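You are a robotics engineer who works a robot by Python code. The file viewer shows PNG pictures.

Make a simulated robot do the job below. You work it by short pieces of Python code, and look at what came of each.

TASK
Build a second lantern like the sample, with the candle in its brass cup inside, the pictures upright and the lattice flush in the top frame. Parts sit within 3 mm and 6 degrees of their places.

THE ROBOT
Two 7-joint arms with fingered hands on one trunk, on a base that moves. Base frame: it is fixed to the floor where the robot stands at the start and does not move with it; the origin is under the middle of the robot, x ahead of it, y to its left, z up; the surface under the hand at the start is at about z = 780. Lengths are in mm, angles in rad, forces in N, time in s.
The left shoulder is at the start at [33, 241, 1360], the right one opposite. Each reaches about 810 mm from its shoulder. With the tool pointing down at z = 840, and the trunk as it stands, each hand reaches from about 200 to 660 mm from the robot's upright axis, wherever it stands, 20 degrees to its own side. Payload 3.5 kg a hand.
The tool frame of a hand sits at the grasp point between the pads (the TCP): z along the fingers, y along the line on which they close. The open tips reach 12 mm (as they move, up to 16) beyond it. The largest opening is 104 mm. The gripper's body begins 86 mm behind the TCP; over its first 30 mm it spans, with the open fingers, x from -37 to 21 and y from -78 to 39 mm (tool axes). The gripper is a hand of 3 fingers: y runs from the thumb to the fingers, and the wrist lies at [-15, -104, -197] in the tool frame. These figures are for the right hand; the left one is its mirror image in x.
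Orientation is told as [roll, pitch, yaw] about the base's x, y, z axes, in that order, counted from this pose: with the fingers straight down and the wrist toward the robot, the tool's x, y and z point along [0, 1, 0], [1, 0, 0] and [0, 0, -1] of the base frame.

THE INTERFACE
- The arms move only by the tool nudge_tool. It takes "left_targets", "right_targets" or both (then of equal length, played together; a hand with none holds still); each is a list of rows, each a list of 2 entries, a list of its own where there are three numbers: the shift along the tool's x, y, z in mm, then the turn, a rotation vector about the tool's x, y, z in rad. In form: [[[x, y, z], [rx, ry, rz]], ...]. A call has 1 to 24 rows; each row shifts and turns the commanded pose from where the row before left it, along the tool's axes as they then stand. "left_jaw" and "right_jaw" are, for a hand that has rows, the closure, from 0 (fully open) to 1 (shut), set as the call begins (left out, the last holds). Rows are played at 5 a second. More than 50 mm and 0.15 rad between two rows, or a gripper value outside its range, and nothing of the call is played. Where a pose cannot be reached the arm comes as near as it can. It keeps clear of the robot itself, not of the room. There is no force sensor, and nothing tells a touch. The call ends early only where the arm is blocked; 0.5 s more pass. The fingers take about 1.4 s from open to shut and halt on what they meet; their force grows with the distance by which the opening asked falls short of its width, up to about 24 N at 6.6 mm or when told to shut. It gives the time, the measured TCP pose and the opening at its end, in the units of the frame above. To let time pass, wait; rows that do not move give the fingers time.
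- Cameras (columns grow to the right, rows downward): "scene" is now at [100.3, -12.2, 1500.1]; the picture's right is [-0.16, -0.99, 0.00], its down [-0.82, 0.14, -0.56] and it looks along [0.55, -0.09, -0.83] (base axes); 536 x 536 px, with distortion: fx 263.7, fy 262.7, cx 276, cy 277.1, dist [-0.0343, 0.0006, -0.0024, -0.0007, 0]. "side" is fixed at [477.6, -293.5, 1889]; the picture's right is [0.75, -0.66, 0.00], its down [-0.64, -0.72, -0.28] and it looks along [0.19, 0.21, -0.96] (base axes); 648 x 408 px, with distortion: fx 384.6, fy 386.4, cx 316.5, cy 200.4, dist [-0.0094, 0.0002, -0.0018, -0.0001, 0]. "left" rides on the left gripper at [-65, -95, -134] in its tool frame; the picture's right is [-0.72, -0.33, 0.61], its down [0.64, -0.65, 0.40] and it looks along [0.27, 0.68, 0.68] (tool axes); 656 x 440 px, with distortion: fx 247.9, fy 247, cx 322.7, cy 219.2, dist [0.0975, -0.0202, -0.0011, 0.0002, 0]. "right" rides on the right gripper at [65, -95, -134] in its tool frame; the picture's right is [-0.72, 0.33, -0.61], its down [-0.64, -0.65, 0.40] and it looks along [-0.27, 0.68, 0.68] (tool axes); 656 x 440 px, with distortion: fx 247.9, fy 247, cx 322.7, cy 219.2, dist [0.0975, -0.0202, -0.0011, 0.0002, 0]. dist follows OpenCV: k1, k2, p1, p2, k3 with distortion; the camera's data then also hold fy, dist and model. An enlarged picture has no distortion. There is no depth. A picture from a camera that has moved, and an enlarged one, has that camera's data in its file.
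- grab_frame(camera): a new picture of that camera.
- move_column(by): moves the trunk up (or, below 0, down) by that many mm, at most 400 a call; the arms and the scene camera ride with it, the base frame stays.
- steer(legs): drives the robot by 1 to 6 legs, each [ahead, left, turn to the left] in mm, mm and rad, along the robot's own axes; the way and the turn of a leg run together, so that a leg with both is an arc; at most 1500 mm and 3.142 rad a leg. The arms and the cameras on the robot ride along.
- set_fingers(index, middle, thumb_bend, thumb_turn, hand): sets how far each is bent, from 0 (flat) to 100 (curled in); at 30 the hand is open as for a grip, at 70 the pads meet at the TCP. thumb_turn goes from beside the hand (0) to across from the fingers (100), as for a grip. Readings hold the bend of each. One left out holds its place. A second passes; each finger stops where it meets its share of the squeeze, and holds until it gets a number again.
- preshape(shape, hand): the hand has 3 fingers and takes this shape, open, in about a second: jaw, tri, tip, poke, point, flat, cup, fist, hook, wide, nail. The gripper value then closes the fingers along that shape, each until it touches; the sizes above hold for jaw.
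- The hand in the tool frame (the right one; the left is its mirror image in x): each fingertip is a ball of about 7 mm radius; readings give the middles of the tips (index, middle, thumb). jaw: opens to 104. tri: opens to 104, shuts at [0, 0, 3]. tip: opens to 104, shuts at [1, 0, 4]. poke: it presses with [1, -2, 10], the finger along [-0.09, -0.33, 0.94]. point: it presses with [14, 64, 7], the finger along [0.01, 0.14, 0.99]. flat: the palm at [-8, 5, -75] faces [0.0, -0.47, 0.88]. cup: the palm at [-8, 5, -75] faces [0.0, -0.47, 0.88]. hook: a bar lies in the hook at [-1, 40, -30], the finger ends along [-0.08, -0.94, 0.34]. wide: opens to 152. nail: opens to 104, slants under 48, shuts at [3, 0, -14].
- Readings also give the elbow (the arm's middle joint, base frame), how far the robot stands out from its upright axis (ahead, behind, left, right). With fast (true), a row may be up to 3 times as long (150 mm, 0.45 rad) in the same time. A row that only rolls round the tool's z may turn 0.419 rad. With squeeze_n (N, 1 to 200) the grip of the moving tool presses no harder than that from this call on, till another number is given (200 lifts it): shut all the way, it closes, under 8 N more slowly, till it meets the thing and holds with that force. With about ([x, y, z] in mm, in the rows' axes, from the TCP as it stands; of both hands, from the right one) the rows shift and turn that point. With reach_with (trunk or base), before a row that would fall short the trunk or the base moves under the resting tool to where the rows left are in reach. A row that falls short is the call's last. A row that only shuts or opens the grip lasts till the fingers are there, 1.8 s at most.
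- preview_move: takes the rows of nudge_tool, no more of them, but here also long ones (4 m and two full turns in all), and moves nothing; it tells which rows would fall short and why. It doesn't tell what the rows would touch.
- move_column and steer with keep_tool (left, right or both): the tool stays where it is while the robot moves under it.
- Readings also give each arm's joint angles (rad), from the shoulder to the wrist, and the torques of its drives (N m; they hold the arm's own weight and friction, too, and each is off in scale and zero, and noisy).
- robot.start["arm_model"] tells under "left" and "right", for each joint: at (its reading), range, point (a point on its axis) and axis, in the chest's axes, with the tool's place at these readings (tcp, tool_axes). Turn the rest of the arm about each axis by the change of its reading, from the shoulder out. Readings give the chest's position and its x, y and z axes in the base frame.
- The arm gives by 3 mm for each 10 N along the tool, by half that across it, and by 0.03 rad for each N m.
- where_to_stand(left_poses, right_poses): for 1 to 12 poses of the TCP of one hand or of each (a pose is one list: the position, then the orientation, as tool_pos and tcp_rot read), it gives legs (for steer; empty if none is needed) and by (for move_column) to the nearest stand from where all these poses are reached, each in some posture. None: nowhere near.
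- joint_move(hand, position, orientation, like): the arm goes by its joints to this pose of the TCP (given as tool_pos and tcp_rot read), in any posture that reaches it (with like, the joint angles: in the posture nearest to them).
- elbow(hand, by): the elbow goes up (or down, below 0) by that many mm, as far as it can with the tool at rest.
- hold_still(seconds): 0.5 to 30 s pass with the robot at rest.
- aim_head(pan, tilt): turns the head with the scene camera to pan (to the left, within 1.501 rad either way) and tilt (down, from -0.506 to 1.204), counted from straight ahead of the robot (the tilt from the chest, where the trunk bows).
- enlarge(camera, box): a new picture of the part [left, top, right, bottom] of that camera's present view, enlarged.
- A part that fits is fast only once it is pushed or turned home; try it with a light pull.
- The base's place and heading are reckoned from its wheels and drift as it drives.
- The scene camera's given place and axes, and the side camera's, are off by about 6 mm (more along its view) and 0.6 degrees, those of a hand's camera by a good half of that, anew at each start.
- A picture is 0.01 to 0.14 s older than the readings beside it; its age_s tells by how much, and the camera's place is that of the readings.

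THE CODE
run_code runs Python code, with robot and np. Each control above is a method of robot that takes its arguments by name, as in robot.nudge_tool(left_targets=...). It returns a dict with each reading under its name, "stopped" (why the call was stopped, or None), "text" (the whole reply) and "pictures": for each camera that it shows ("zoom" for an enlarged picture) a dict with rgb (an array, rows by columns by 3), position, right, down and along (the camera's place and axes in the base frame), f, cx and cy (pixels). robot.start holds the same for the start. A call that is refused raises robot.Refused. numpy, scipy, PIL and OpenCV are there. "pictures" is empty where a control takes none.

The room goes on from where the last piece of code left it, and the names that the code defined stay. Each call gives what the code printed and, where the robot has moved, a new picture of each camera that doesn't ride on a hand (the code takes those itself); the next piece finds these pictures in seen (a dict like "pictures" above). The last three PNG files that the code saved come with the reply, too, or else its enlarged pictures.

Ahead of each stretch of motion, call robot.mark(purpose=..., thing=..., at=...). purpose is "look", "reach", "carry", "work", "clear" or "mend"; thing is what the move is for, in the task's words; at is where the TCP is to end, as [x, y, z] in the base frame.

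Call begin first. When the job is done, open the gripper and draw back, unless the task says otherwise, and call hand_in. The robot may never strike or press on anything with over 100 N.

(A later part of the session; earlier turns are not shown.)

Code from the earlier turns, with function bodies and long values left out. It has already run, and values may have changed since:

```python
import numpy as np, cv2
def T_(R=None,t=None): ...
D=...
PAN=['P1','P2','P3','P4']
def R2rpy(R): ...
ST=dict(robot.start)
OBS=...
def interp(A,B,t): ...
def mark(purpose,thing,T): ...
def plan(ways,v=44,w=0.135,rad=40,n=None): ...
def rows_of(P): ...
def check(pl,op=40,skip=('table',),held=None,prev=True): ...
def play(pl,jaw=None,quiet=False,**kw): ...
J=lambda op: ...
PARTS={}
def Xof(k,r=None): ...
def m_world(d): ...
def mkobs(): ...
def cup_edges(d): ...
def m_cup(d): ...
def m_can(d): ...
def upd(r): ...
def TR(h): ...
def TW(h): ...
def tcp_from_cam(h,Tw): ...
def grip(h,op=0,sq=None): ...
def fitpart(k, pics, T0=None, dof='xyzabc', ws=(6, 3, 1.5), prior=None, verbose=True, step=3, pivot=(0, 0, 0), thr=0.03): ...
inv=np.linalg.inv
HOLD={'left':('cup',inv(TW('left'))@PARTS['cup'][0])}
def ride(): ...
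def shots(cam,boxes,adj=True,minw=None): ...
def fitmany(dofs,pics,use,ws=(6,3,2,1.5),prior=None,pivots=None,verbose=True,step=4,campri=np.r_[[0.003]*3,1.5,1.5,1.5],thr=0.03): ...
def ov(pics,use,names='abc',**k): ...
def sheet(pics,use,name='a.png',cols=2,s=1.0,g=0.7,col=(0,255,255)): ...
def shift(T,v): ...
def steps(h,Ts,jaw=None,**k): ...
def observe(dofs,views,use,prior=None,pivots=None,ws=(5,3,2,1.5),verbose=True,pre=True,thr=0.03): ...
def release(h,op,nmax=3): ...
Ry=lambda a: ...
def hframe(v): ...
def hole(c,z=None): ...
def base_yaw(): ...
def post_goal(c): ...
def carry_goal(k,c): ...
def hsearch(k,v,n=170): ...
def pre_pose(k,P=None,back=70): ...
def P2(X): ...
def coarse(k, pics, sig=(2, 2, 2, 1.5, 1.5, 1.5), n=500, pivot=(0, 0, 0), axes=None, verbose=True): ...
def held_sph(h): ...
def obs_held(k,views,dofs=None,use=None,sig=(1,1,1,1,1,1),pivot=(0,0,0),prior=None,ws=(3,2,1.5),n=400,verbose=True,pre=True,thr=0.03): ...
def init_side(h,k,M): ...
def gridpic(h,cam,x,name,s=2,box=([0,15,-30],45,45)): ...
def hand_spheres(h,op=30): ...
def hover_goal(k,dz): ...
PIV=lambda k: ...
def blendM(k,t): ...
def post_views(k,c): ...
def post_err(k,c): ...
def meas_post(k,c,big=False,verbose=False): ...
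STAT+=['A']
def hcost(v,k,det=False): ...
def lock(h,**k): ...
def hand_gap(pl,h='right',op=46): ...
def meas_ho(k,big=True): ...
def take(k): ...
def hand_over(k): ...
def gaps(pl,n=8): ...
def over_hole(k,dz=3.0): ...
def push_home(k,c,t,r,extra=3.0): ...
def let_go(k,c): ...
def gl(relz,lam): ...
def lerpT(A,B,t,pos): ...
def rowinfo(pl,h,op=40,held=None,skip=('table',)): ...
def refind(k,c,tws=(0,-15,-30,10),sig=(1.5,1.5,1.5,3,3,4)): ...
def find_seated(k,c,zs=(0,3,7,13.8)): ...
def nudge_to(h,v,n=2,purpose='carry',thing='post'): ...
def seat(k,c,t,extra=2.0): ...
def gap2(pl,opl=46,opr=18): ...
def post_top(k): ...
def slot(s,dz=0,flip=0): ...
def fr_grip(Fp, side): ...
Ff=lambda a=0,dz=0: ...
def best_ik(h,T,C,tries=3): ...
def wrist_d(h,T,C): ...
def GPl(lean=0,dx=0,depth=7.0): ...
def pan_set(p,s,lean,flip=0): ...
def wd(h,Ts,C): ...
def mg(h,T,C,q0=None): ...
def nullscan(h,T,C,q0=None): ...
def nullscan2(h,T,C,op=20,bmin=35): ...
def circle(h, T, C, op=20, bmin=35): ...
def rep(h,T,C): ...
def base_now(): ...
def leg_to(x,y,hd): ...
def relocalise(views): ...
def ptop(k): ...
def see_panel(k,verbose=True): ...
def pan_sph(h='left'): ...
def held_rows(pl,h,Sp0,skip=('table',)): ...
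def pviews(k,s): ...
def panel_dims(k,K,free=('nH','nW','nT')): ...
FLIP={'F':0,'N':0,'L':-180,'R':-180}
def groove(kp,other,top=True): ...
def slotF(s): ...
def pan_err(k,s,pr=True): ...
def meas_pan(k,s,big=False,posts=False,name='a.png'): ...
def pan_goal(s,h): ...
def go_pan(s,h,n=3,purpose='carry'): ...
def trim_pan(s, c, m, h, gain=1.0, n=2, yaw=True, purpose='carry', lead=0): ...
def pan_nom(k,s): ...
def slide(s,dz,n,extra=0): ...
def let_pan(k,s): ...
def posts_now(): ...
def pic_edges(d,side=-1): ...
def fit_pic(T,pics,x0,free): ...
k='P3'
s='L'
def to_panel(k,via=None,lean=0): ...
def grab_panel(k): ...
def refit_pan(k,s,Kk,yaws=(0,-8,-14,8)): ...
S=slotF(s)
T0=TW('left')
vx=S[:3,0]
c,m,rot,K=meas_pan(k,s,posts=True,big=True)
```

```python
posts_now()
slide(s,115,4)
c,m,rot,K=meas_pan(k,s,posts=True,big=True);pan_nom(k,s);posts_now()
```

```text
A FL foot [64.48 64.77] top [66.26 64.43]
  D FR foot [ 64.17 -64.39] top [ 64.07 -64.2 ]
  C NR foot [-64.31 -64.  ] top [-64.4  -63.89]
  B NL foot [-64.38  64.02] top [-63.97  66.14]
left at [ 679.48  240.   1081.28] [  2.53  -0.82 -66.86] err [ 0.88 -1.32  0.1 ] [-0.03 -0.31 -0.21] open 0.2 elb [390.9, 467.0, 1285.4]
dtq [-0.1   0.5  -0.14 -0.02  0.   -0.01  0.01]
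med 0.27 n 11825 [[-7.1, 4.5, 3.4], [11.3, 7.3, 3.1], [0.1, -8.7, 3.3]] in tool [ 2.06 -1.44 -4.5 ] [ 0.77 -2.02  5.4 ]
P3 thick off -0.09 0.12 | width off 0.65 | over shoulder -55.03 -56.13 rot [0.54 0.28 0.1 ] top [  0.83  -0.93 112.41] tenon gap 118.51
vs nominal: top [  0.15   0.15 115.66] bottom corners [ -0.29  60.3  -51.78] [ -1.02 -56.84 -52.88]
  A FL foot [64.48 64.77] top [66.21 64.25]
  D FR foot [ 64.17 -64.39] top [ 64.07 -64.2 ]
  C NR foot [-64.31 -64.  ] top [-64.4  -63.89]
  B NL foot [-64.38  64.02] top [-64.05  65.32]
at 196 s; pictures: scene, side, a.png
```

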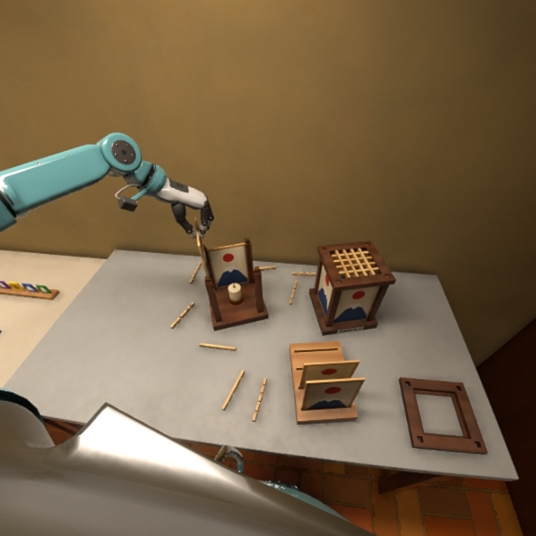

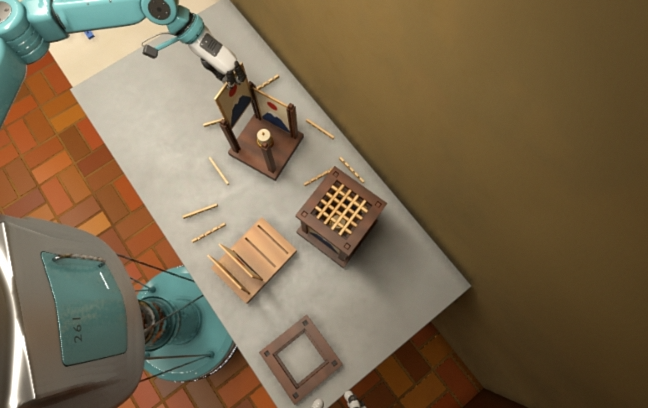

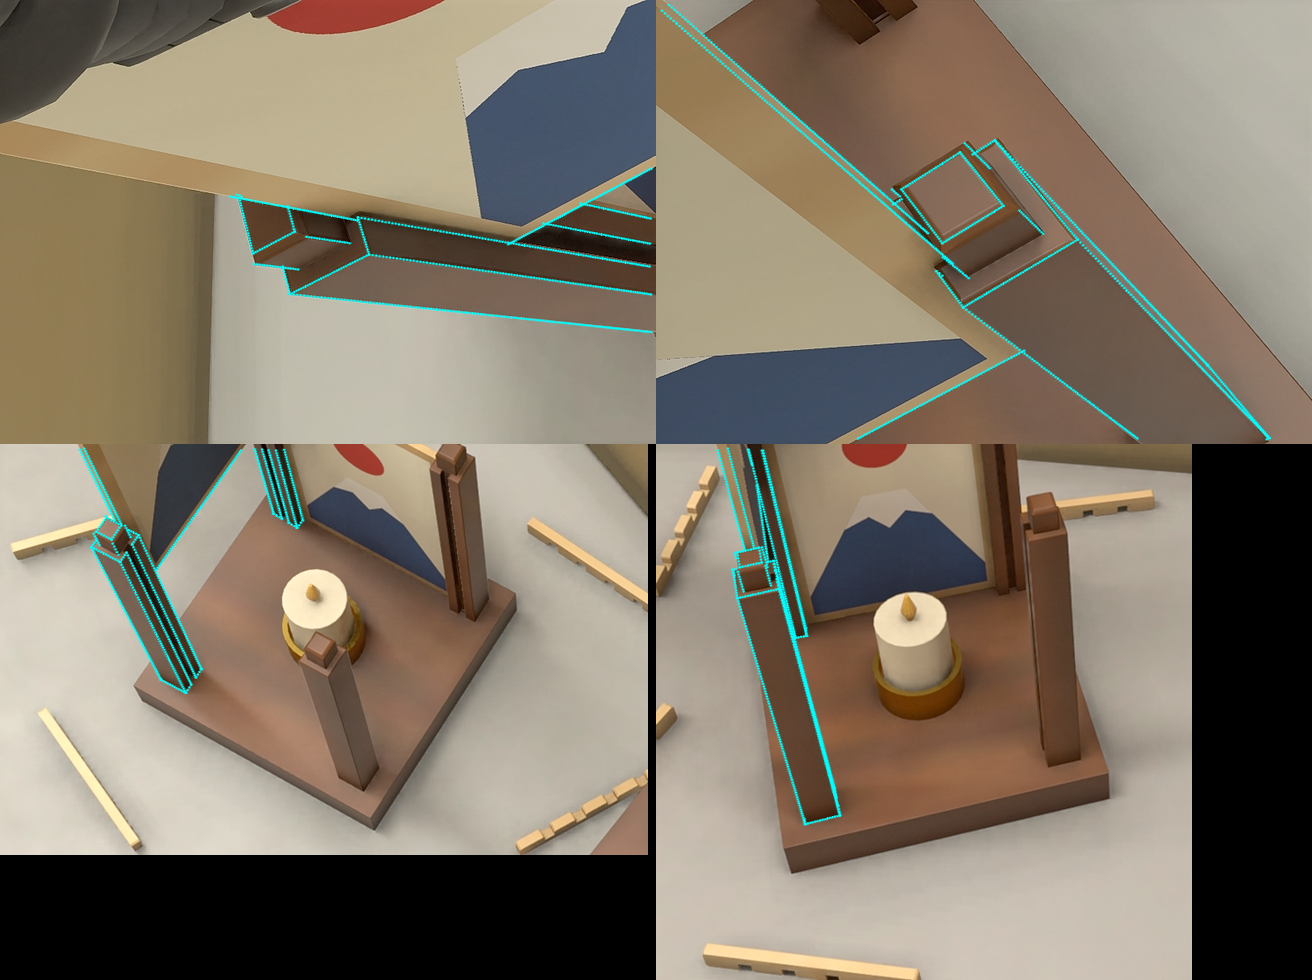

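```python
slide(s,1.0,6,extra=2.0)
c,m,rot,K=meas_pan(k,s,posts=True,big=True);Q=pan_nom(k,s);posts_now()
if Q[2,3]<2.6: K=let_pan(k,s);sheet([K[0],K[1],[p for p in K if p['cam']=='side'][0],[p for p in K if p['cam']=='scene'][0]],None,g=0.6)
```

```text
left at [680.31 236.57 966.08] [  1.96  -1.22 -66.46] err [ 1.74 -4.91  0.86] [-0.33 -0.13  0.16] open 0.2 elb [398.7, 450.4, 1244.9]
dtq [-1.24  1.2  -1.61  0.36 -0.34 -0.26  0.07]
med 0.26 n 13012 [[-7.1, 4.5, 3.4], [10.2, 8.1, 3.7], [0.1, -8.7, 3.3]] in tool [ 0.   -1.41 -5.  ] [ 1.75 -2.12  5.6 ]
P3 thick off -1.86 -0.96 | width off -2.46 | over shoulder -169.93 -169.38 rot [-0.27  0.69  0.44] top [ 0.6  -1.66 -1.67] tenon gap 116.61
vs nominal: top [ 1.55 -1.55  1.54] bottom corners [  -0.45   56.24 -166.72] [  -0.49  -60.92 -166.17]
  A FL foot [64.49 64.78] top [64.29 62.62]
  D FR foot [ 64.17 -64.39] top [ 64.07 -64.2 ]
  C NR foot [-64.31 -64.  ] top [-64.4  -63.89]
  B NL foot [-64.38  64.03] top [-64.07  63.67]
left opening 21.7 tries 1 t 198.7
med 0.25 n 13435
vs nominal: top [-0.45 -2.35  1.58] bottom corners [  -0.35   56.18 -166.43] [  -0.23  -60.97 -166.4 ]
  A FL foot [64.38 64.3 ] top [64.42 64.41]
  D FR foot [ 64.17 -64.39] top [ 64.07 -64.2 ]
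  C NR foot [-64.31 -64.  ] top [-64.4  -63.89]
  B NL foot [-64.13  64.39] top [-64.11  64.7 ]
at 199 s; pictures: scene, side, a.png
```

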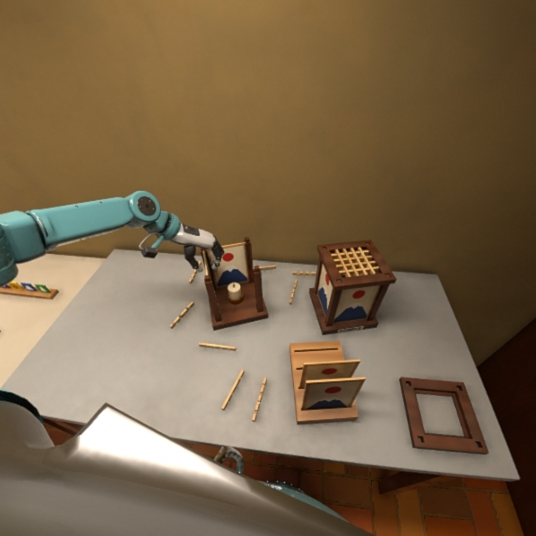

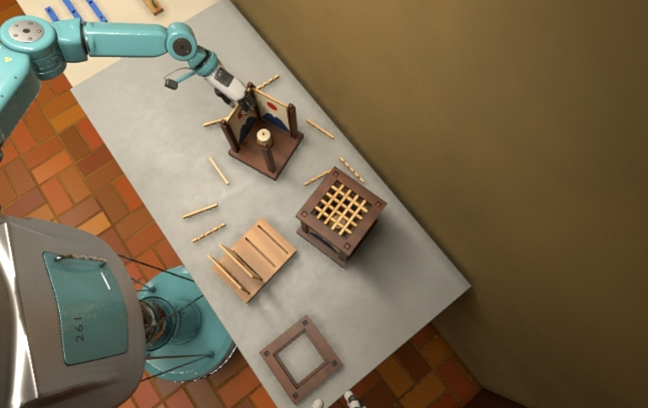

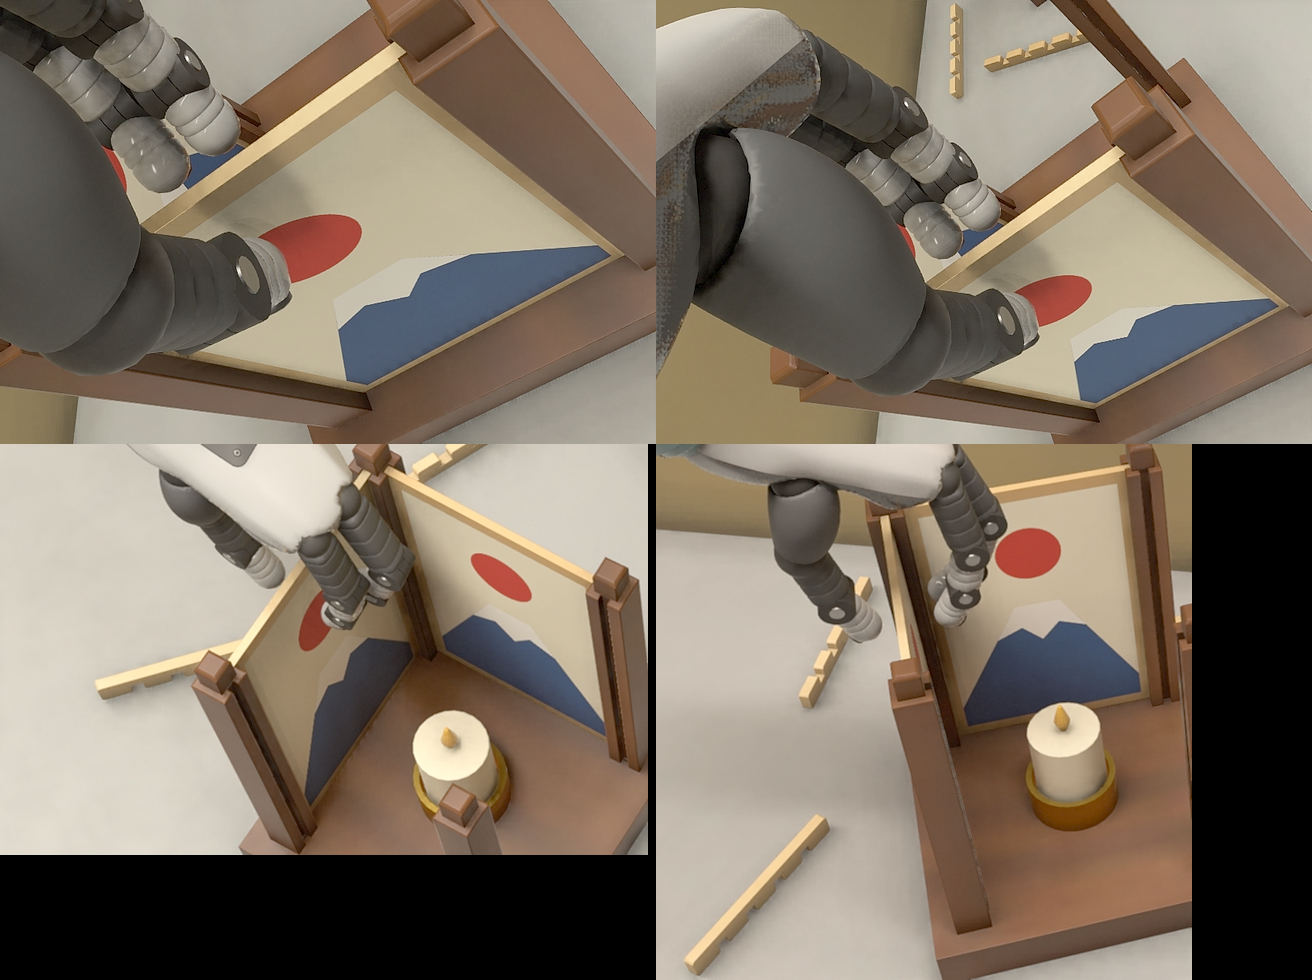

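```python
print(ST['time_s'],HOLD,[p for p in PAN if p in STAT])
PARTS['P3'][0]=slot('L',1.5,FLIP['L']);PARTS['P4'][0]=slot('F',1.5)
k='P2';s='R'
def grab_panel(k):
    K=see_panel(k,False);M=inv(TW('left'))@PARTS[k][0];e=M[:3,3]-[0,-0.5,-4.0]
    if np.abs(e).max()>2.2: 
        print('trim',e);steps('left',[TW('left')@T_(t=e)]);K=see_panel(k,False)
    lock('left',index=71,middle=71,thumb_bend=71);K=see_panel(k,False)
    HOLD['left']=(k,inv(TW('left'))@PARTS[k][0]);OBS.pop(k,None);sheet([K[0],K[1]],[k])
pl=to_panel(k);rowinfo(pl,'left',20)
print(robot.preview_move(left_targets=rows_of(pl['left']))['text'][:300])
```

```text
198.7 {} ['P3', 'P4']
left 14 rows; clear (1.9, 'P1', 32, 13) held - ikerr 0.0 margin 0.01 elbow z 1185 [ 1.23  0.14 -1.78  1.9   0.57 -1.9   2.21]
0 [679. 241. 984.] m 0.90 [ 1.23  1.14 -1.42  1.32  1.96 -0.81 -0.9 ] (7.9, 'P3', 33) 
1 [ 673.  234. 1019.] m 0.98 [ 1.3   1.19 -1.42  1.43  1.88 -0.83 -0.74] (37.0, 'P3', 33) 
2 [ 650.  206. 1030.] m 0.85 [ 1.35  1.24 -1.48  1.66  1.63 -0.75 -0.32] (33.3, 'postNL', 33) 
3 [ 627.  179. 1035.] m 0.66 [ 1.38  1.25 -1.52  1.85  1.32 -0.74  0.14] (40.1, 'postNL', 33) 
4 [ 603.  151. 1039.] m 0.51 [ 1.38  1.23 -1.52  2.    1.05 -0.84  0.56] (57.4, 'postNR', 15) 
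5 [ 580.  123. 1044.] m 0.39 [ 1.37  1.16 -1.51  2.13  0.85 -1.01  0.9 ] (63.9, 'postNR', 24) 
6 [ 556.   94. 1047.] m 0.30 [ 1.35  1.05 -1.5   2.22  0.73 -1.22  1.18] (82.7, 'postNR', 24) 
7 [ 528.   61. 1044.] m 0.25 [ 1.33  0.89 -1.51  2.26  0.65 -1.45  1.42] (110.5, 'postNR', 23) 
8 [ 501.   29. 1037.] m 0.25 [ 1.31  0.72 -1.53  2.26  0.6  -1.65  1.61] (108.4, 'P2', 33) 
9 [ 473.   -4. 1029.] m 0.18 [ 1.29  0.53 -1.55  2.22  0.58 -1.82  1.79] (76.7, 'P2', 33) 
10 [ 446.  -37. 1021.] m 0.04 [ 1.26  0.34 -1.57  2.13  0.58 -1.96  1.95] (57.3, 'P2', 33) 
11 [ 420.  -67. 1005.] m 0.01 [ 1.3   0.18 -1.67  2.01  0.66 -2.    2.16] (41.6, 'P2', 33) 
12 [416. -72. 970.] m 0.07 [ 1.26  0.15 -1.74  1.94  0.61 -1.94  2.19] (12.0, 'P2', 33) 
13 [416. -72. 950.] m 0.11 [ 1.23  0.14 -1.78  1.9   0.57 -1.9   2.21] (3.4, 'P1', 32) 
every row is in reach
left fingertips at the last pose, as now bent (base frame): [[438.0, -77.0, 946.0], [437.0, -60.0, 946.0], [399.0, -74.0, 945.0]]
at 199 s; pictures: scene, side
```

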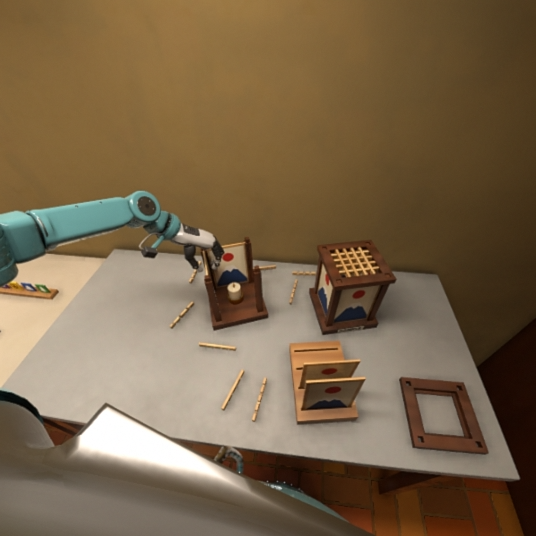

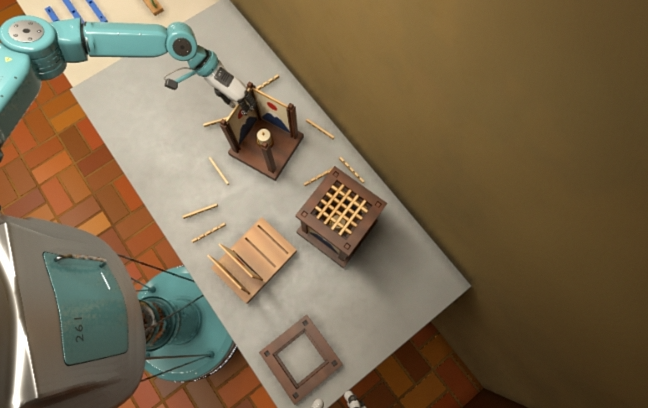

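```python
def to_panel(k,via=None,lean=0,dz=0):
    T0=TW('left');Tg=PARTS[k][0]@GPl(lean,depth=7.5);mark('reach','panel',Tg)
    mid=0.5*(T0[:3,3]+Tg[:3,3]);mid[2]=1050
    wl=[shift(T0,[0,0,60]),lerpT(T0,Tg,0.6,mid if via is None else via),shift(Tg,[8,8,55]),shift(Tg,[0,0,dz])]
    pl=plan({'left':wl},rad=[40,40,30]);check(pl,op=17,prev=False);return pl
pl=to_panel(k,dz=22);play(pl,jaw={'left':J(17)})
K=see_panel(k,False);print(ST['left_fingertips'])
Tg=PARTS[k][0]@GPl(0,depth=7.5)@T_(t=[0,0.5,0])
pl=plan({'left':[Tg]},v=12);check(pl,op=17,prev=False);play(pl)
grab_panel(k)
```

```text
left 14 rows; clear (6.0, 'P3', 33, 0) held - ikerr 0.0 margin 0.01 elbow z 1184 [ 1.22  0.15 -1.7   1.94  0.57 -1.97  2.16]
left at [417.08 -74.79 972.76] [-0.24 -2.37  5.51] err [ 1.04 -2.64  0.59] [-0.22 -0.24  0.3 ] open 17.3 elb [444.5, 174.1, 1199.3]
panel in tool
 [[-0.01  1.   -0.01  1.63]
 [ 1.    0.01  0.   -0.75]
 [ 0.   -0.01 -1.   18.1 ]]
[[-5.6, 14.7, 3.8], [10.6, 15.9, 4.0], [0.5, -15.5, 3.4]]
left 2 rows; clear (5.0, 'P1', 32, 1) held - ikerr 0.0 margin 0.10 elbow z 1190 [ 1.25  0.14 -1.79  1.9   0.59 -1.89  2.22]
left at [418.5  -72.81 949.06] [ 0.21 -2.37  4.88] err [ 2.07 -0.58 -1.21] [ 0.18 -0.17 -0.33] open 17.3 elb [439.6, 173.7, 1188.6]
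panel in tool
 [[ 0.01  1.    0.   -0.56]
 [ 1.   -0.01  0.   -1.36]
 [ 0.    0.   -1.   -4.72]]
left [[-6.0, 9.0, 3.9], [10.8, 8.2, 4.0], [-0.7, -7.9, 3.4]] [68.0, 69.0, 70.0, 100.0] 3.0 t 204.0
panel in tool
 [[ 0.01  1.   -0.   -0.87]
 [ 1.   -0.01 -0.02 -2.73]
 [-0.02 -0.   -1.   -4.28]]
at 204 s; pictures: scene, side, a.png
```

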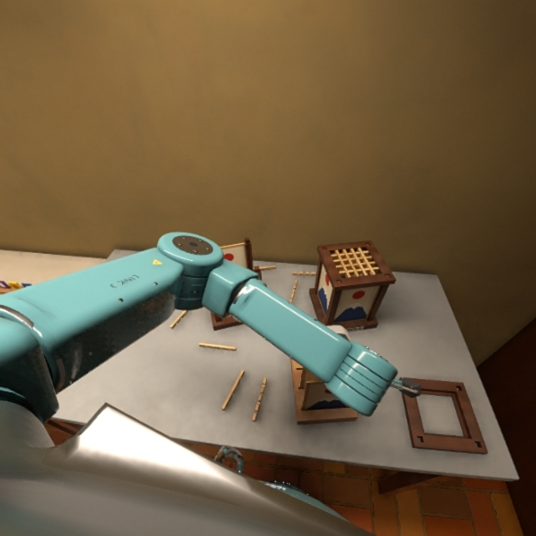

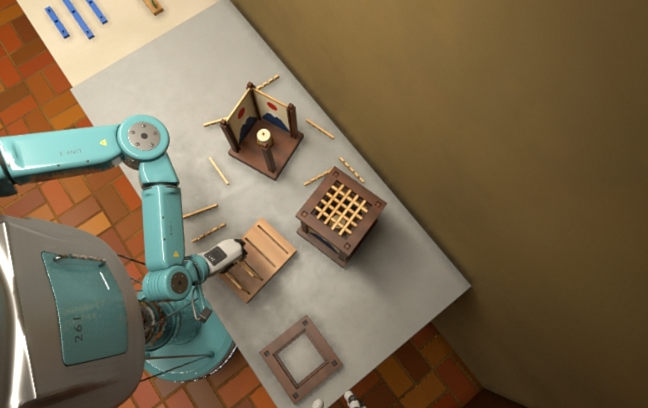

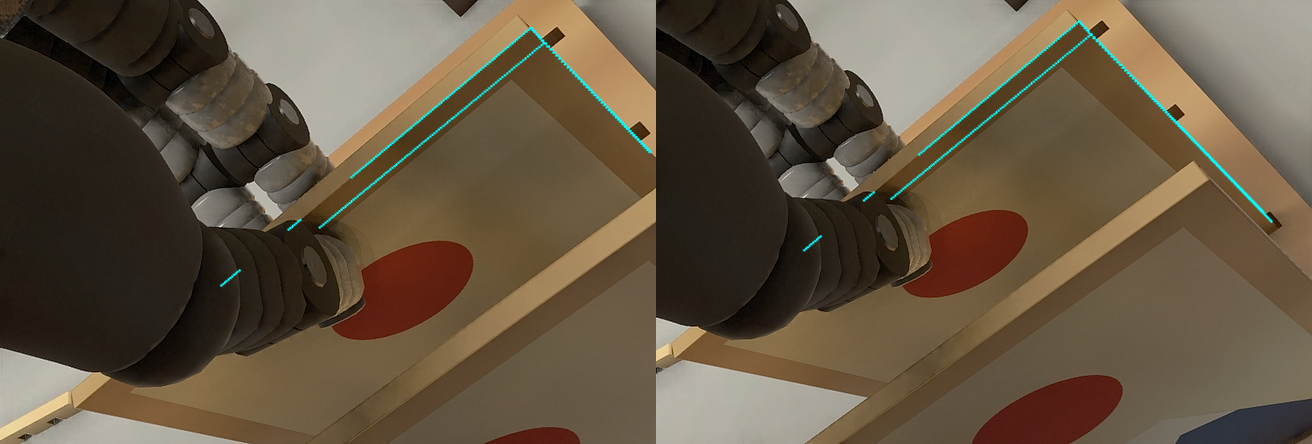

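```python
M=HOLD['left'][1].copy();M[:3,3]=[-0.7,1.0,-4.7];M[:3,:3]=inv(GPl(0))[:3,:3];HOLD['left']=(k,M)
T0=TW('left');T1=T0@T_(t=[0,0,-14])
mark('carry','panel',slot(s,0,FLIP[s])@GPl(0));steps('left',[interp(T0,T1,0.4),T1])
print(ST['left_fingertips'],ST['left_bend'],ST['left_opening'])
K=see_panel(k,True);sheet([K[0],K[1]],[k])
```

```text
left at [417.99 -73.6  963.56] [ 0.16 -2.25  4.99] err [ 1.56 -1.98 -0.04] [0.06 0.02 0.1 ] open 2.2 elb [439.8, 176.0, 1193.7]
[[-5.2, 5.1, 2.9], [10.3, 5.6, 2.4], [1.3, -11.0, 3.0]] [71.0, 71.0, 69.0, 100.0] 2.2
  le:335/422(0.26) le:563/652(0.26) le:920/970(0.26) le:1148/1165(0.22) si:582/626(0.37) si:820/858(0.27) sc:235/261(0.22) sc:1107/1118(0.15) sc:240/248(0.12)
  P2.x=-0.42(0.10)  P2.y=1.08(0.07)  P2.z=0.32(0.12)  P2.a=-0.41(0.04)  P2.b=0.63(0.10)  P2.c=0.49(0.10)
   left adj [-0.08  0.08  0.07] [-0.83  0.63  0.05] sd 0.07
   scene adj [ 0.01 -0.   -0.04] [-1.64 -0.49 -0.62] sd 0.28
panel in tool
 [[ 0.01  1.    0.01  0.42]
 [ 1.   -0.01  0.01  0.69]
 [ 0.01  0.01 -1.   -5.06]]
at 205 s; pictures: scene, side, a.png
```

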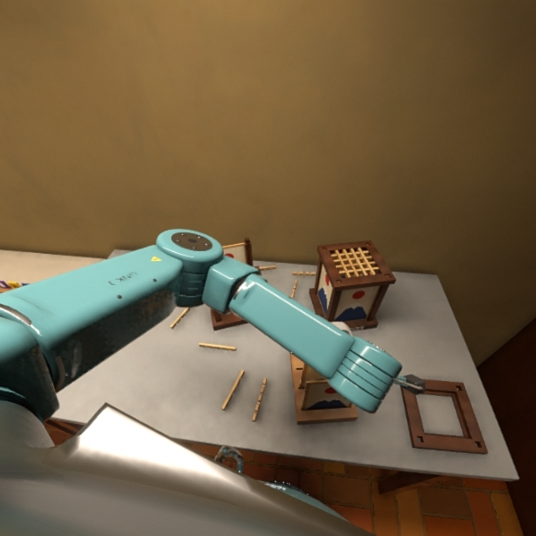

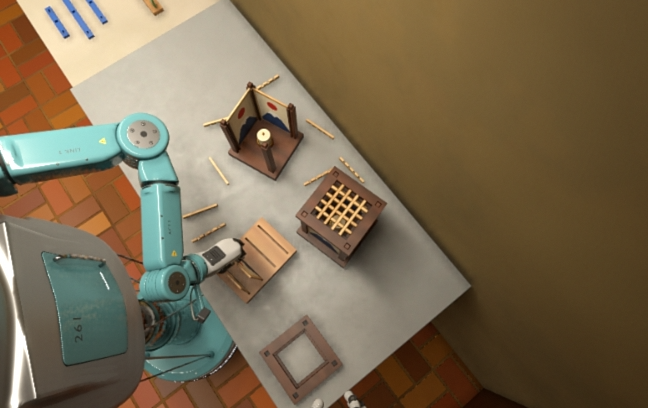

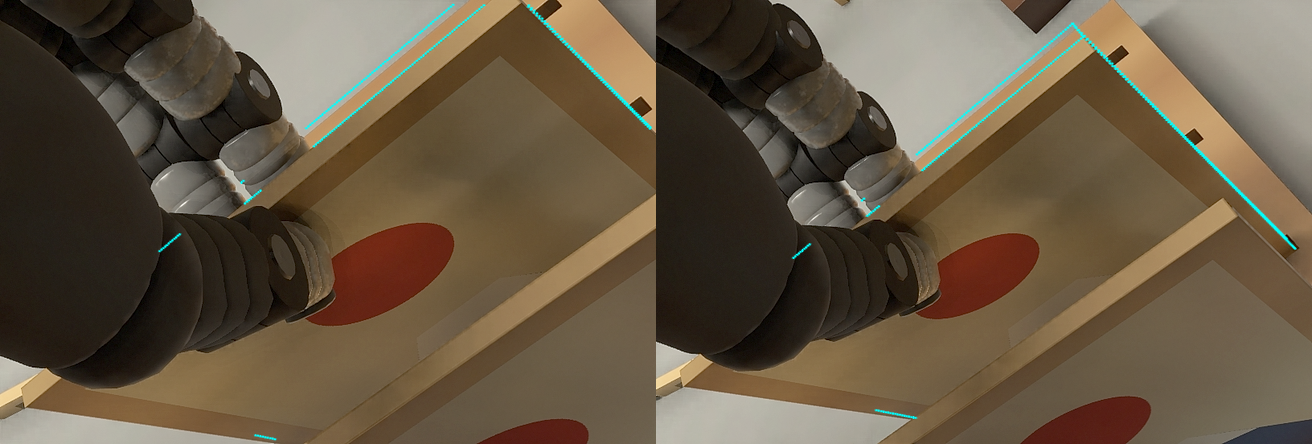

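```python
M=HOLD['left'][1].copy();M[:3,3]=[0,-3.0,-4.7];HOLD['left']=(k,M)
K=see_panel(k,True);sheet([K[0],K[1]],[k])
T0=TW('left');Th=pan_goal(s,D['tl']+11);print(Th[:3,3],np.degrees(R2rpy(Th[:3,:3])))
wl=[T0@T_(t=[0,0,-42]),lerpT(T0,Th,0.1,[495,10,1090]),lerpT(T0,Th,0.5,[560,75,1190]),shift(Th,[-25,-8,22]),Th]
pl=plan({'left':wl},v=38,w=0.12,rad=[25,40,40,40])
check(pl,op=5);held_rows(pl,'left',pan_sph())
```

```text
le:437/498(0.26) le:653/699(0.25) le:959/986(0.25) le:1156/1169(0.20) si:579/605(0.36) si:831/858(0.27) sc:287/326(0.19) sc:1111/1125(0.15) sc:240/248(0.12)
  P2.x=-0.12(0.09)  P2.y=0.20(0.06)  P2.z=0.11(0.11)  P2.a=0.03(0.04)  P2.b=-0.63(0.13)  P2.c=-0.15(0.09)
   left adj [-0.07  0.08  0.07] [-0.8   0.65  0.05] sd 0.07
   scene adj [ 0.01 -0.01 -0.04] [-1.52 -0.49 -0.68] sd 0.28
panel in tool
 [[ 0.01  1.    0.01  0.2 ]
 [ 1.   -0.01  0.   -3.1 ]
 [ 0.    0.01 -1.   -4.84]]
[ 720.03  118.39 1161.81] [  0.37  -0.04 -72.58]
left 17 rows; clear (26.4, 'P1', 33, 0) held - ikerr 0.0 margin 0.03 elbow z 1201 [ 1.62  0.78 -1.35  1.04  1.86 -1.24 -0.7 ]
every row is in reach
3:rack 33:rack 57:rack 79:rack 101:P1 102:sample 105:sample 89:postNR 71:postNR 57:postNR 44:postNR 34:postNR 31:postNR 30:postNR 28:postNR 17:postNR 6:postNR
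at 205 s; pictures: scene, side, a.png
```

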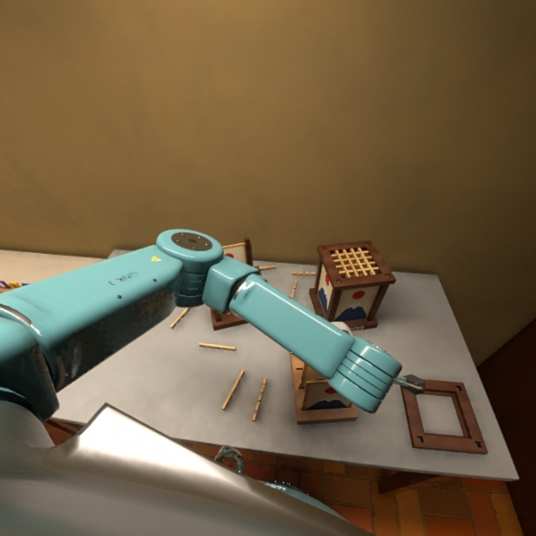

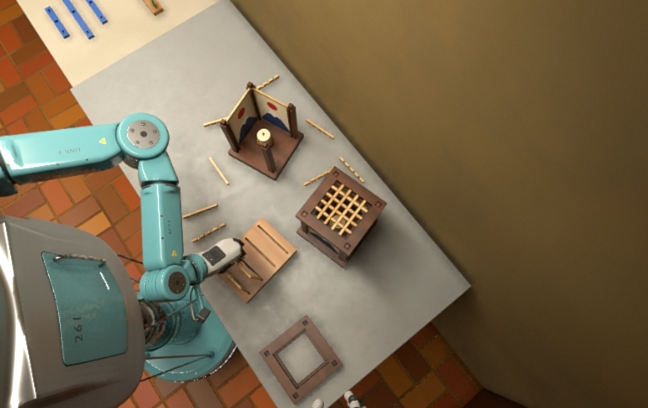

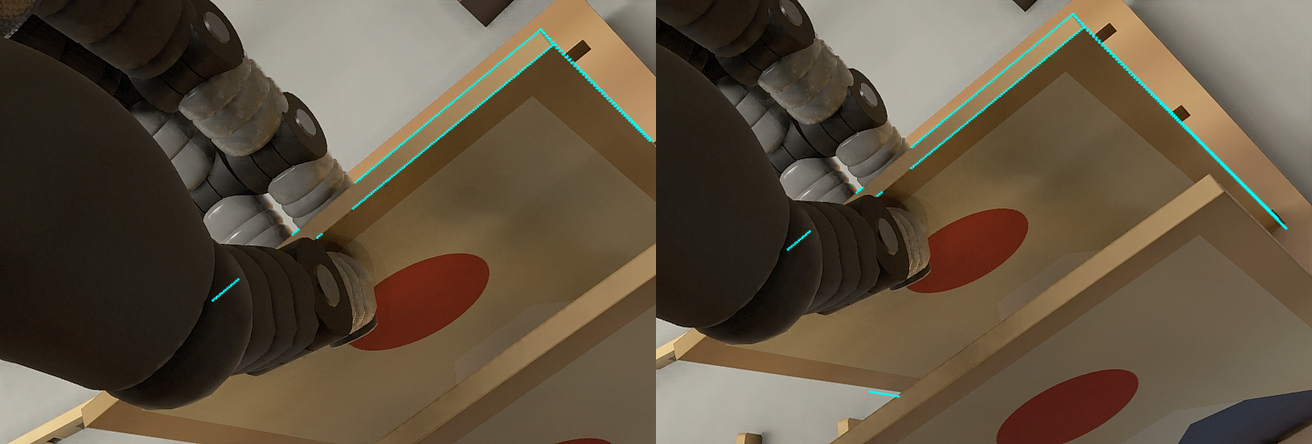

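```python
mark('carry','panel',pan_goal(s,-D['pl']));play(pl)
def meas_wide(k,s,yaws=(0,-5,5)):
    ride();Kk=[]
    for cam,boxes in pviews(k,s).items(): Kk+=shots(cam,[Xof(x) if isinstance(x,str) else x for x in boxes])
    fitmany({},[p for p in Kk if p['cam']!='side'],[u for u in STAT+['base'] if u!=k],ws=(10,5,2.5),verbose=False,step=6)
    return refit_pan(k,s,Kk,yaws)+(Kk,)
c,m,rot,K=meas_wide(k,s)
```

```text
left at [ 720.07  116.96 1160.52] [  0.13   0.21 -72.47] err [ 0.04 -1.43 -1.29] [0.16 0.3  0.11] open 1.4 elb [457.6, 359.8, 1330.1]
0 2072; -5 2073; 5 2079; med 0.24 n 14113 [[-6.1, 5.9, 2.7], [11.2, 6.5, 3.7], [1.0, -8.5, 3.2]] in tool [ 1.07 -1.68 -4.68] [ 0.63 -3.5   0.  ]
P2 thick off -2.32 -2.84 | width off -8.88 | over shoulder 21.97 28.90 rot [-3.39  0.83 -0.28] top [ -0.12   1.05 193.12] tenon gap 116.78
at 209 s; pictures: scene, side, a.png
```

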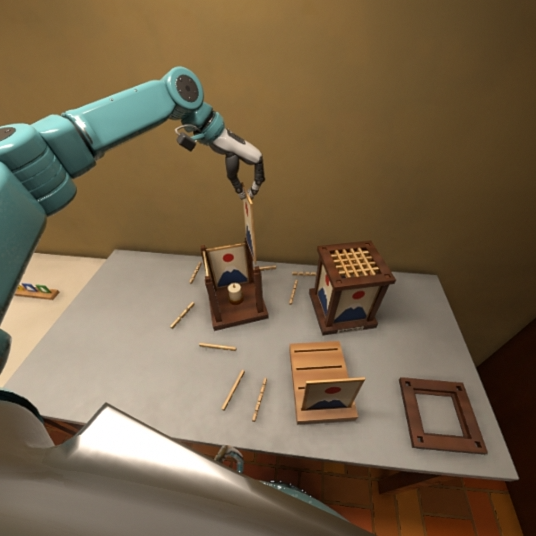

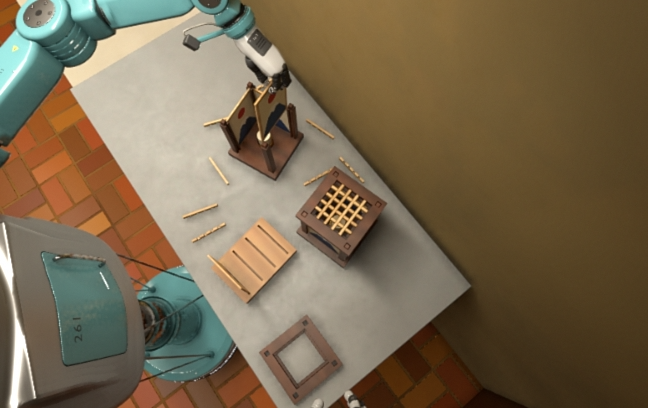

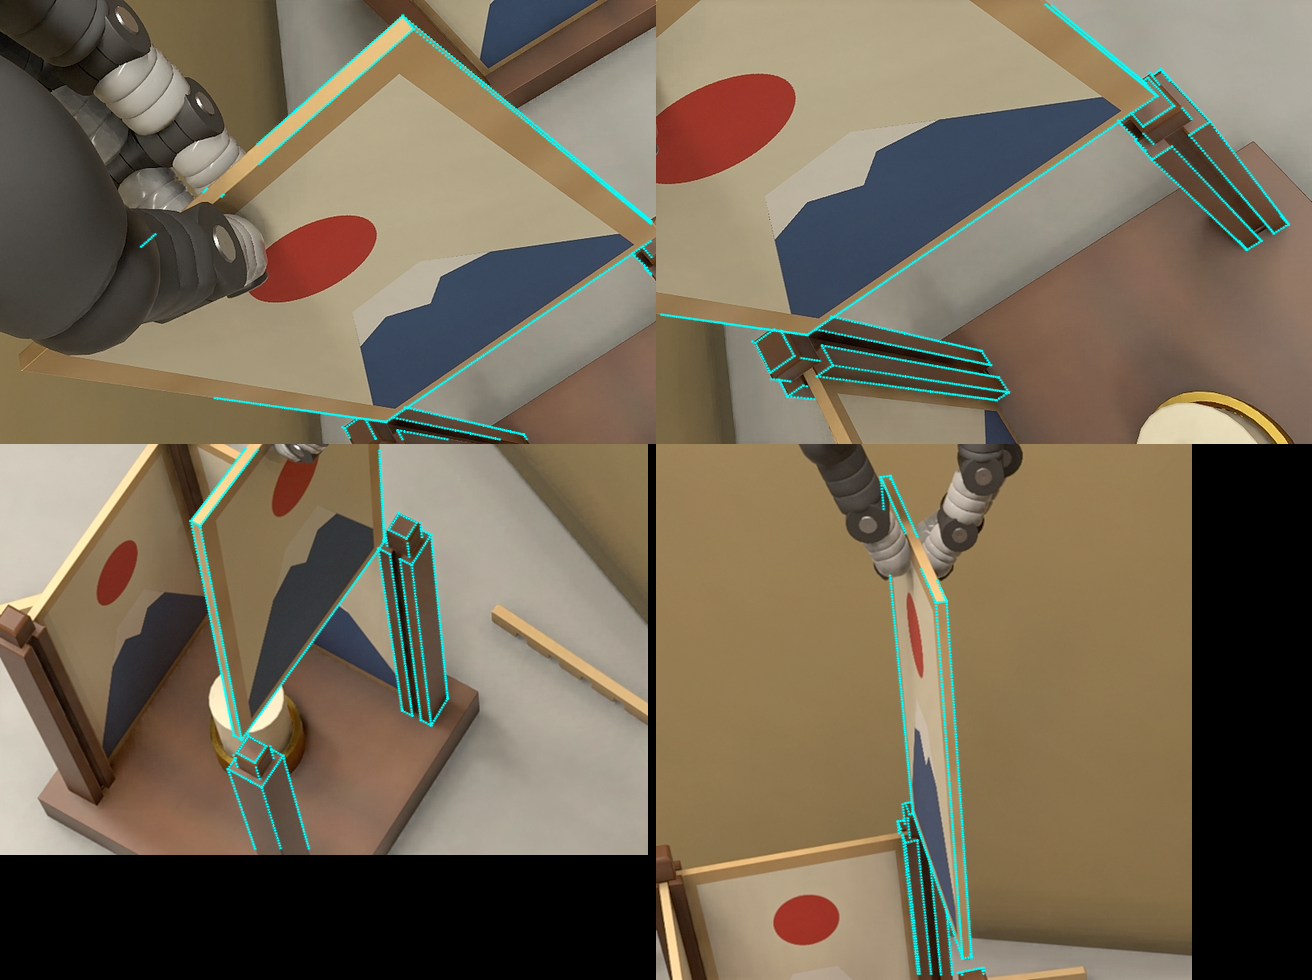

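```python
go_pan(s,D['tl']+3,n=4)
c,m,rot,K=meas_pan(k,s,big=True,posts=True)
```

```text
left at [ 721.98  117.35 1152.22] [  3.45  -0.71 -72.07] err [ 2.74 -2.22 -1.71] [-0.09  0.03  0.17] open 1.4 elb [452.3, 371.1, 1321.9]
med 0.26 n 14709 [[-6.1, 5.9, 2.7], [11.2, 6.5, 3.7], [1.0, -8.5, 3.2]] in tool [ 1.04 -1.81 -4.81] [ 0.79 -3.59  0.04]
P2 thick off -0.43 0.16 | width off 0.34 | over shoulder 17.43 17.70 rot [-0.13  0.26  0.29] top [  0.63   0.73 185.57] tenon gap 116.80
at 210 s; pictures: scene, side, a.png
```

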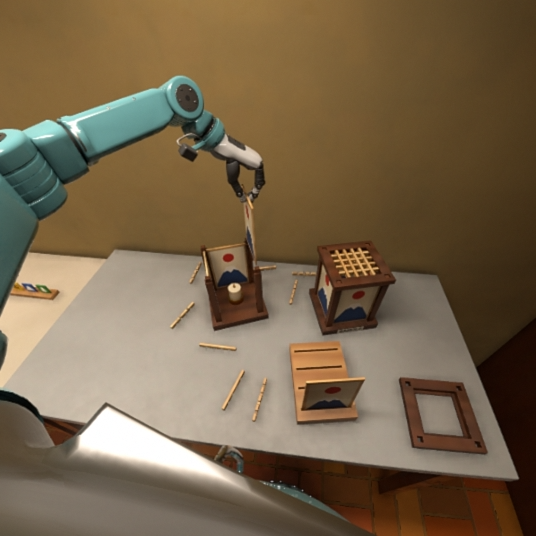

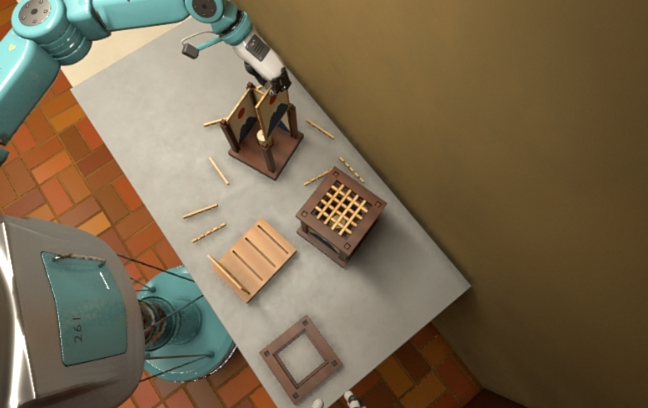

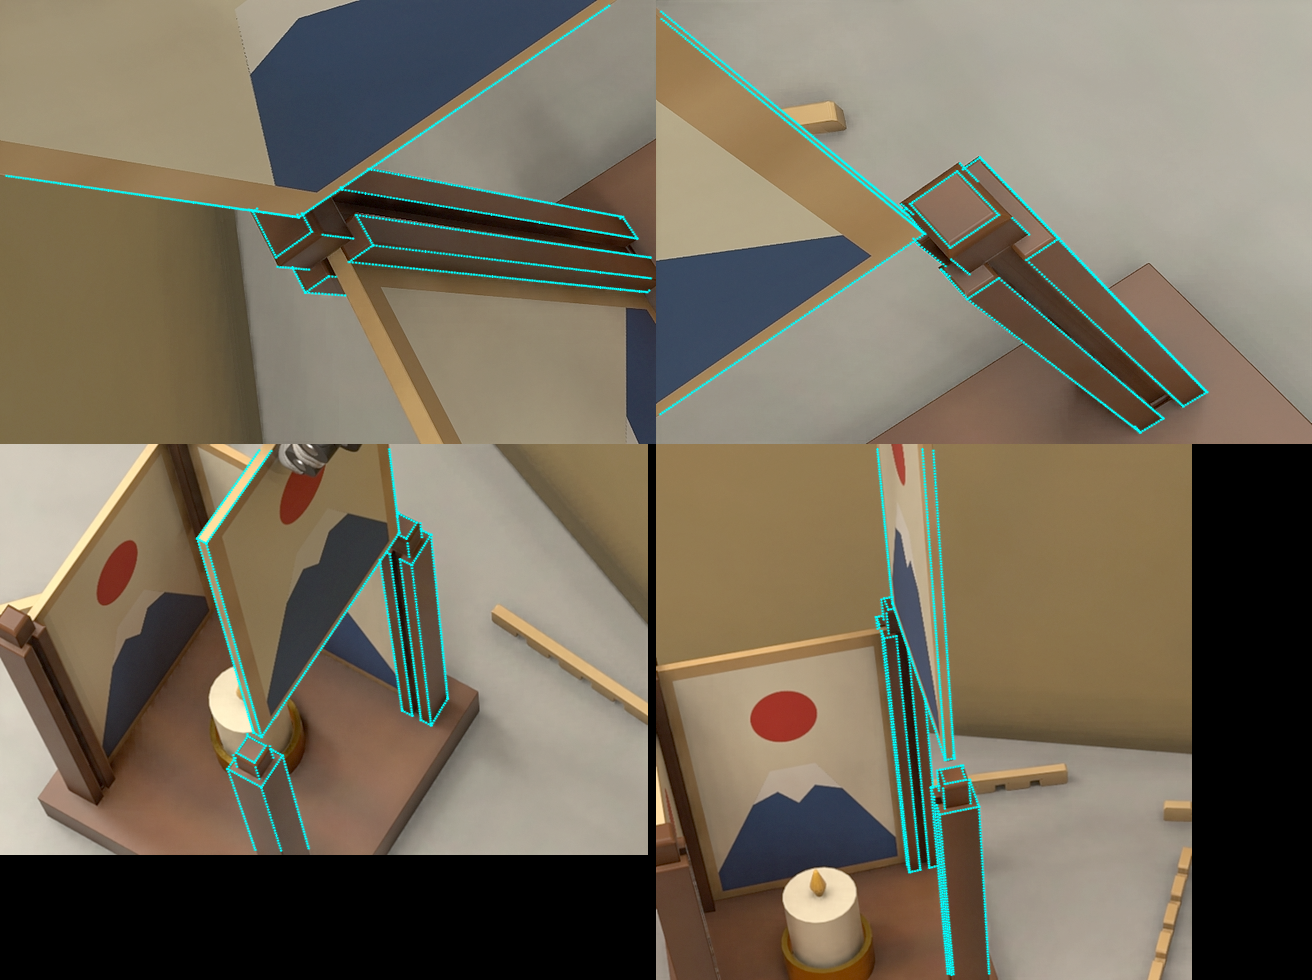

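```python
trim_pan(s,c,m,10.0,n=3,purpose='work')
c,m,rot,K=meas_pan(k,s,posts=True)
```

```text
left at [ 719.97  115.76 1146.52] [  3.4   -0.65 -72.53] err [ 0.11 -3.2  -0.53] [-0.13  0.02 -0.22] open 1.4 elb [453.7, 369.0, 1320.9]
med 0.26 n 14634 [[-6.1, 5.9, 2.7], [11.2, 6.5, 3.7], [1.0, -8.5, 3.2]] in tool [ 1.08 -1.79 -4.77] [ 0.71 -3.82  0.06]
P2 thick off 1.51 1.04 | width off -0.07 | over shoulder 9.48 10.26 rot [-0.38  0.14 -0.23] top [  1.67   1.04 177.87] tenon gap 117.53
at 211 s; pictures: scene, side, a.png
```

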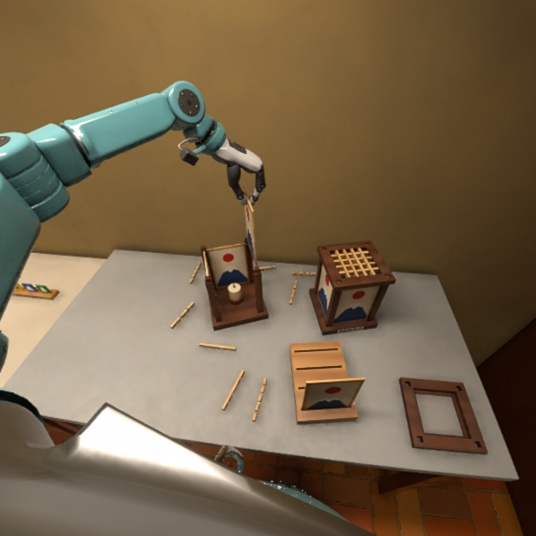

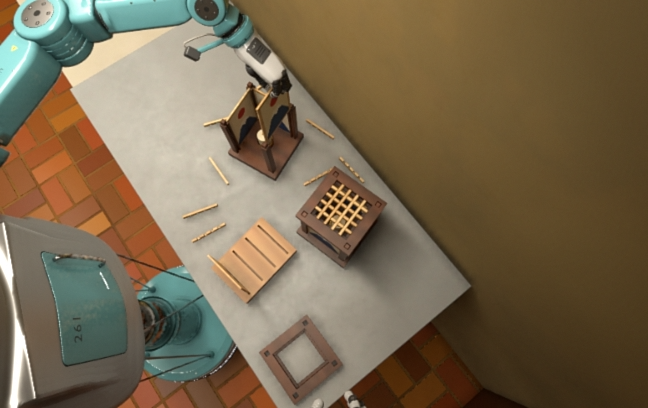

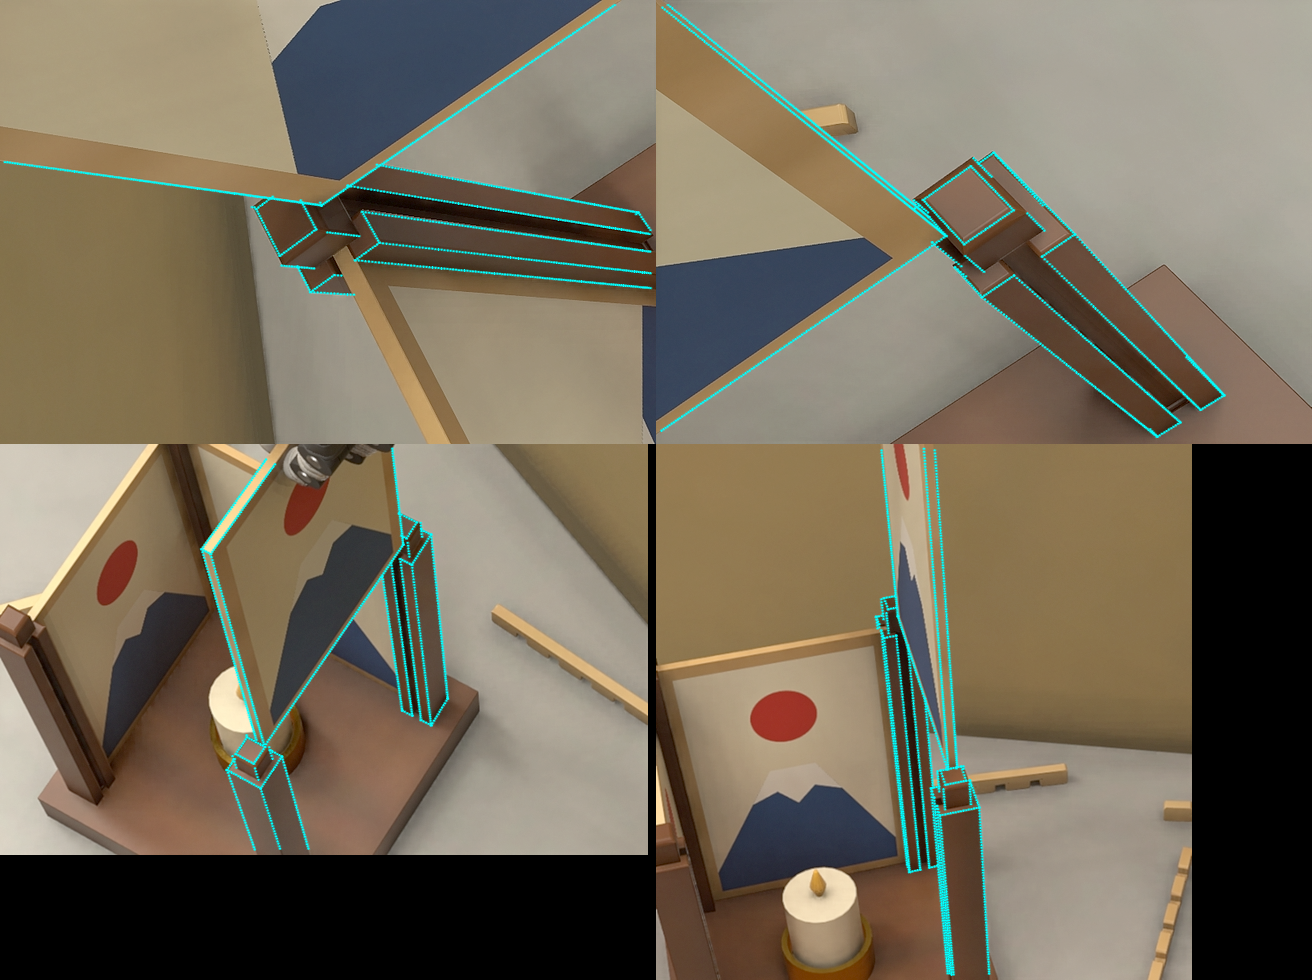

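```python
trim_pan(s,c,m,1.5,n=3,purpose='work')
c,m,rot,K=meas_pan(k,s,posts=True)
if np.abs(c[:,0]).max()<0.6:
    trim_pan(s,c,m,-4.0,n=2,purpose='work',yaw=False,gain=0.5)
    c,m,rot,K=meas_pan(k,s,posts=True)
```

```text
left at [ 719.29  118.36 1137.72] [  3.4   -0.65 -72.53] err [-0.9  -1.11 -0.88] [-0.08  0.02 -0.25] open 1.4 elb [454.5, 372.4, 1316.3]
med 0.26 n 14711 [[-6.1, 5.9, 2.7], [11.2, 6.5, 3.7], [1.0, -8.5, 3.2]] in tool [ 1.05 -1.79 -4.78] [ 0.66 -3.64  0.06]
P2 thick off 0.11 -0.37 | width off -0.12 | over shoulder 1.97 2.37 rot [-0.19  0.13 -0.23] top [  0.25   0.45 170.17] tenon gap 117.66
left at [ 718.89  117.36 1131.32] [  3.4   -0.65 -72.53] err [-0.53 -1.88 -1.78] [-0.12  0.01  0.02] open 1.4 elb [455.2, 373.3, 1310.9]
med 0.27 n 14640 [[-6.1, 5.9, 2.7], [11.2, 6.5, 3.7], [1.0, -8.5, 3.2]] in tool [ 1.04 -1.84 -4.88] [ 0.62 -3.6   0.08]
P2 thick off 0.15 -0.34 | width off -0.12 | over shoulder -4.54 -4.14 rot [-0.2   0.1  -0.24] top [  0.21   0.45 163.66] tenon gap 117.67
at 212 s; pictures: scene, side, a.png
```

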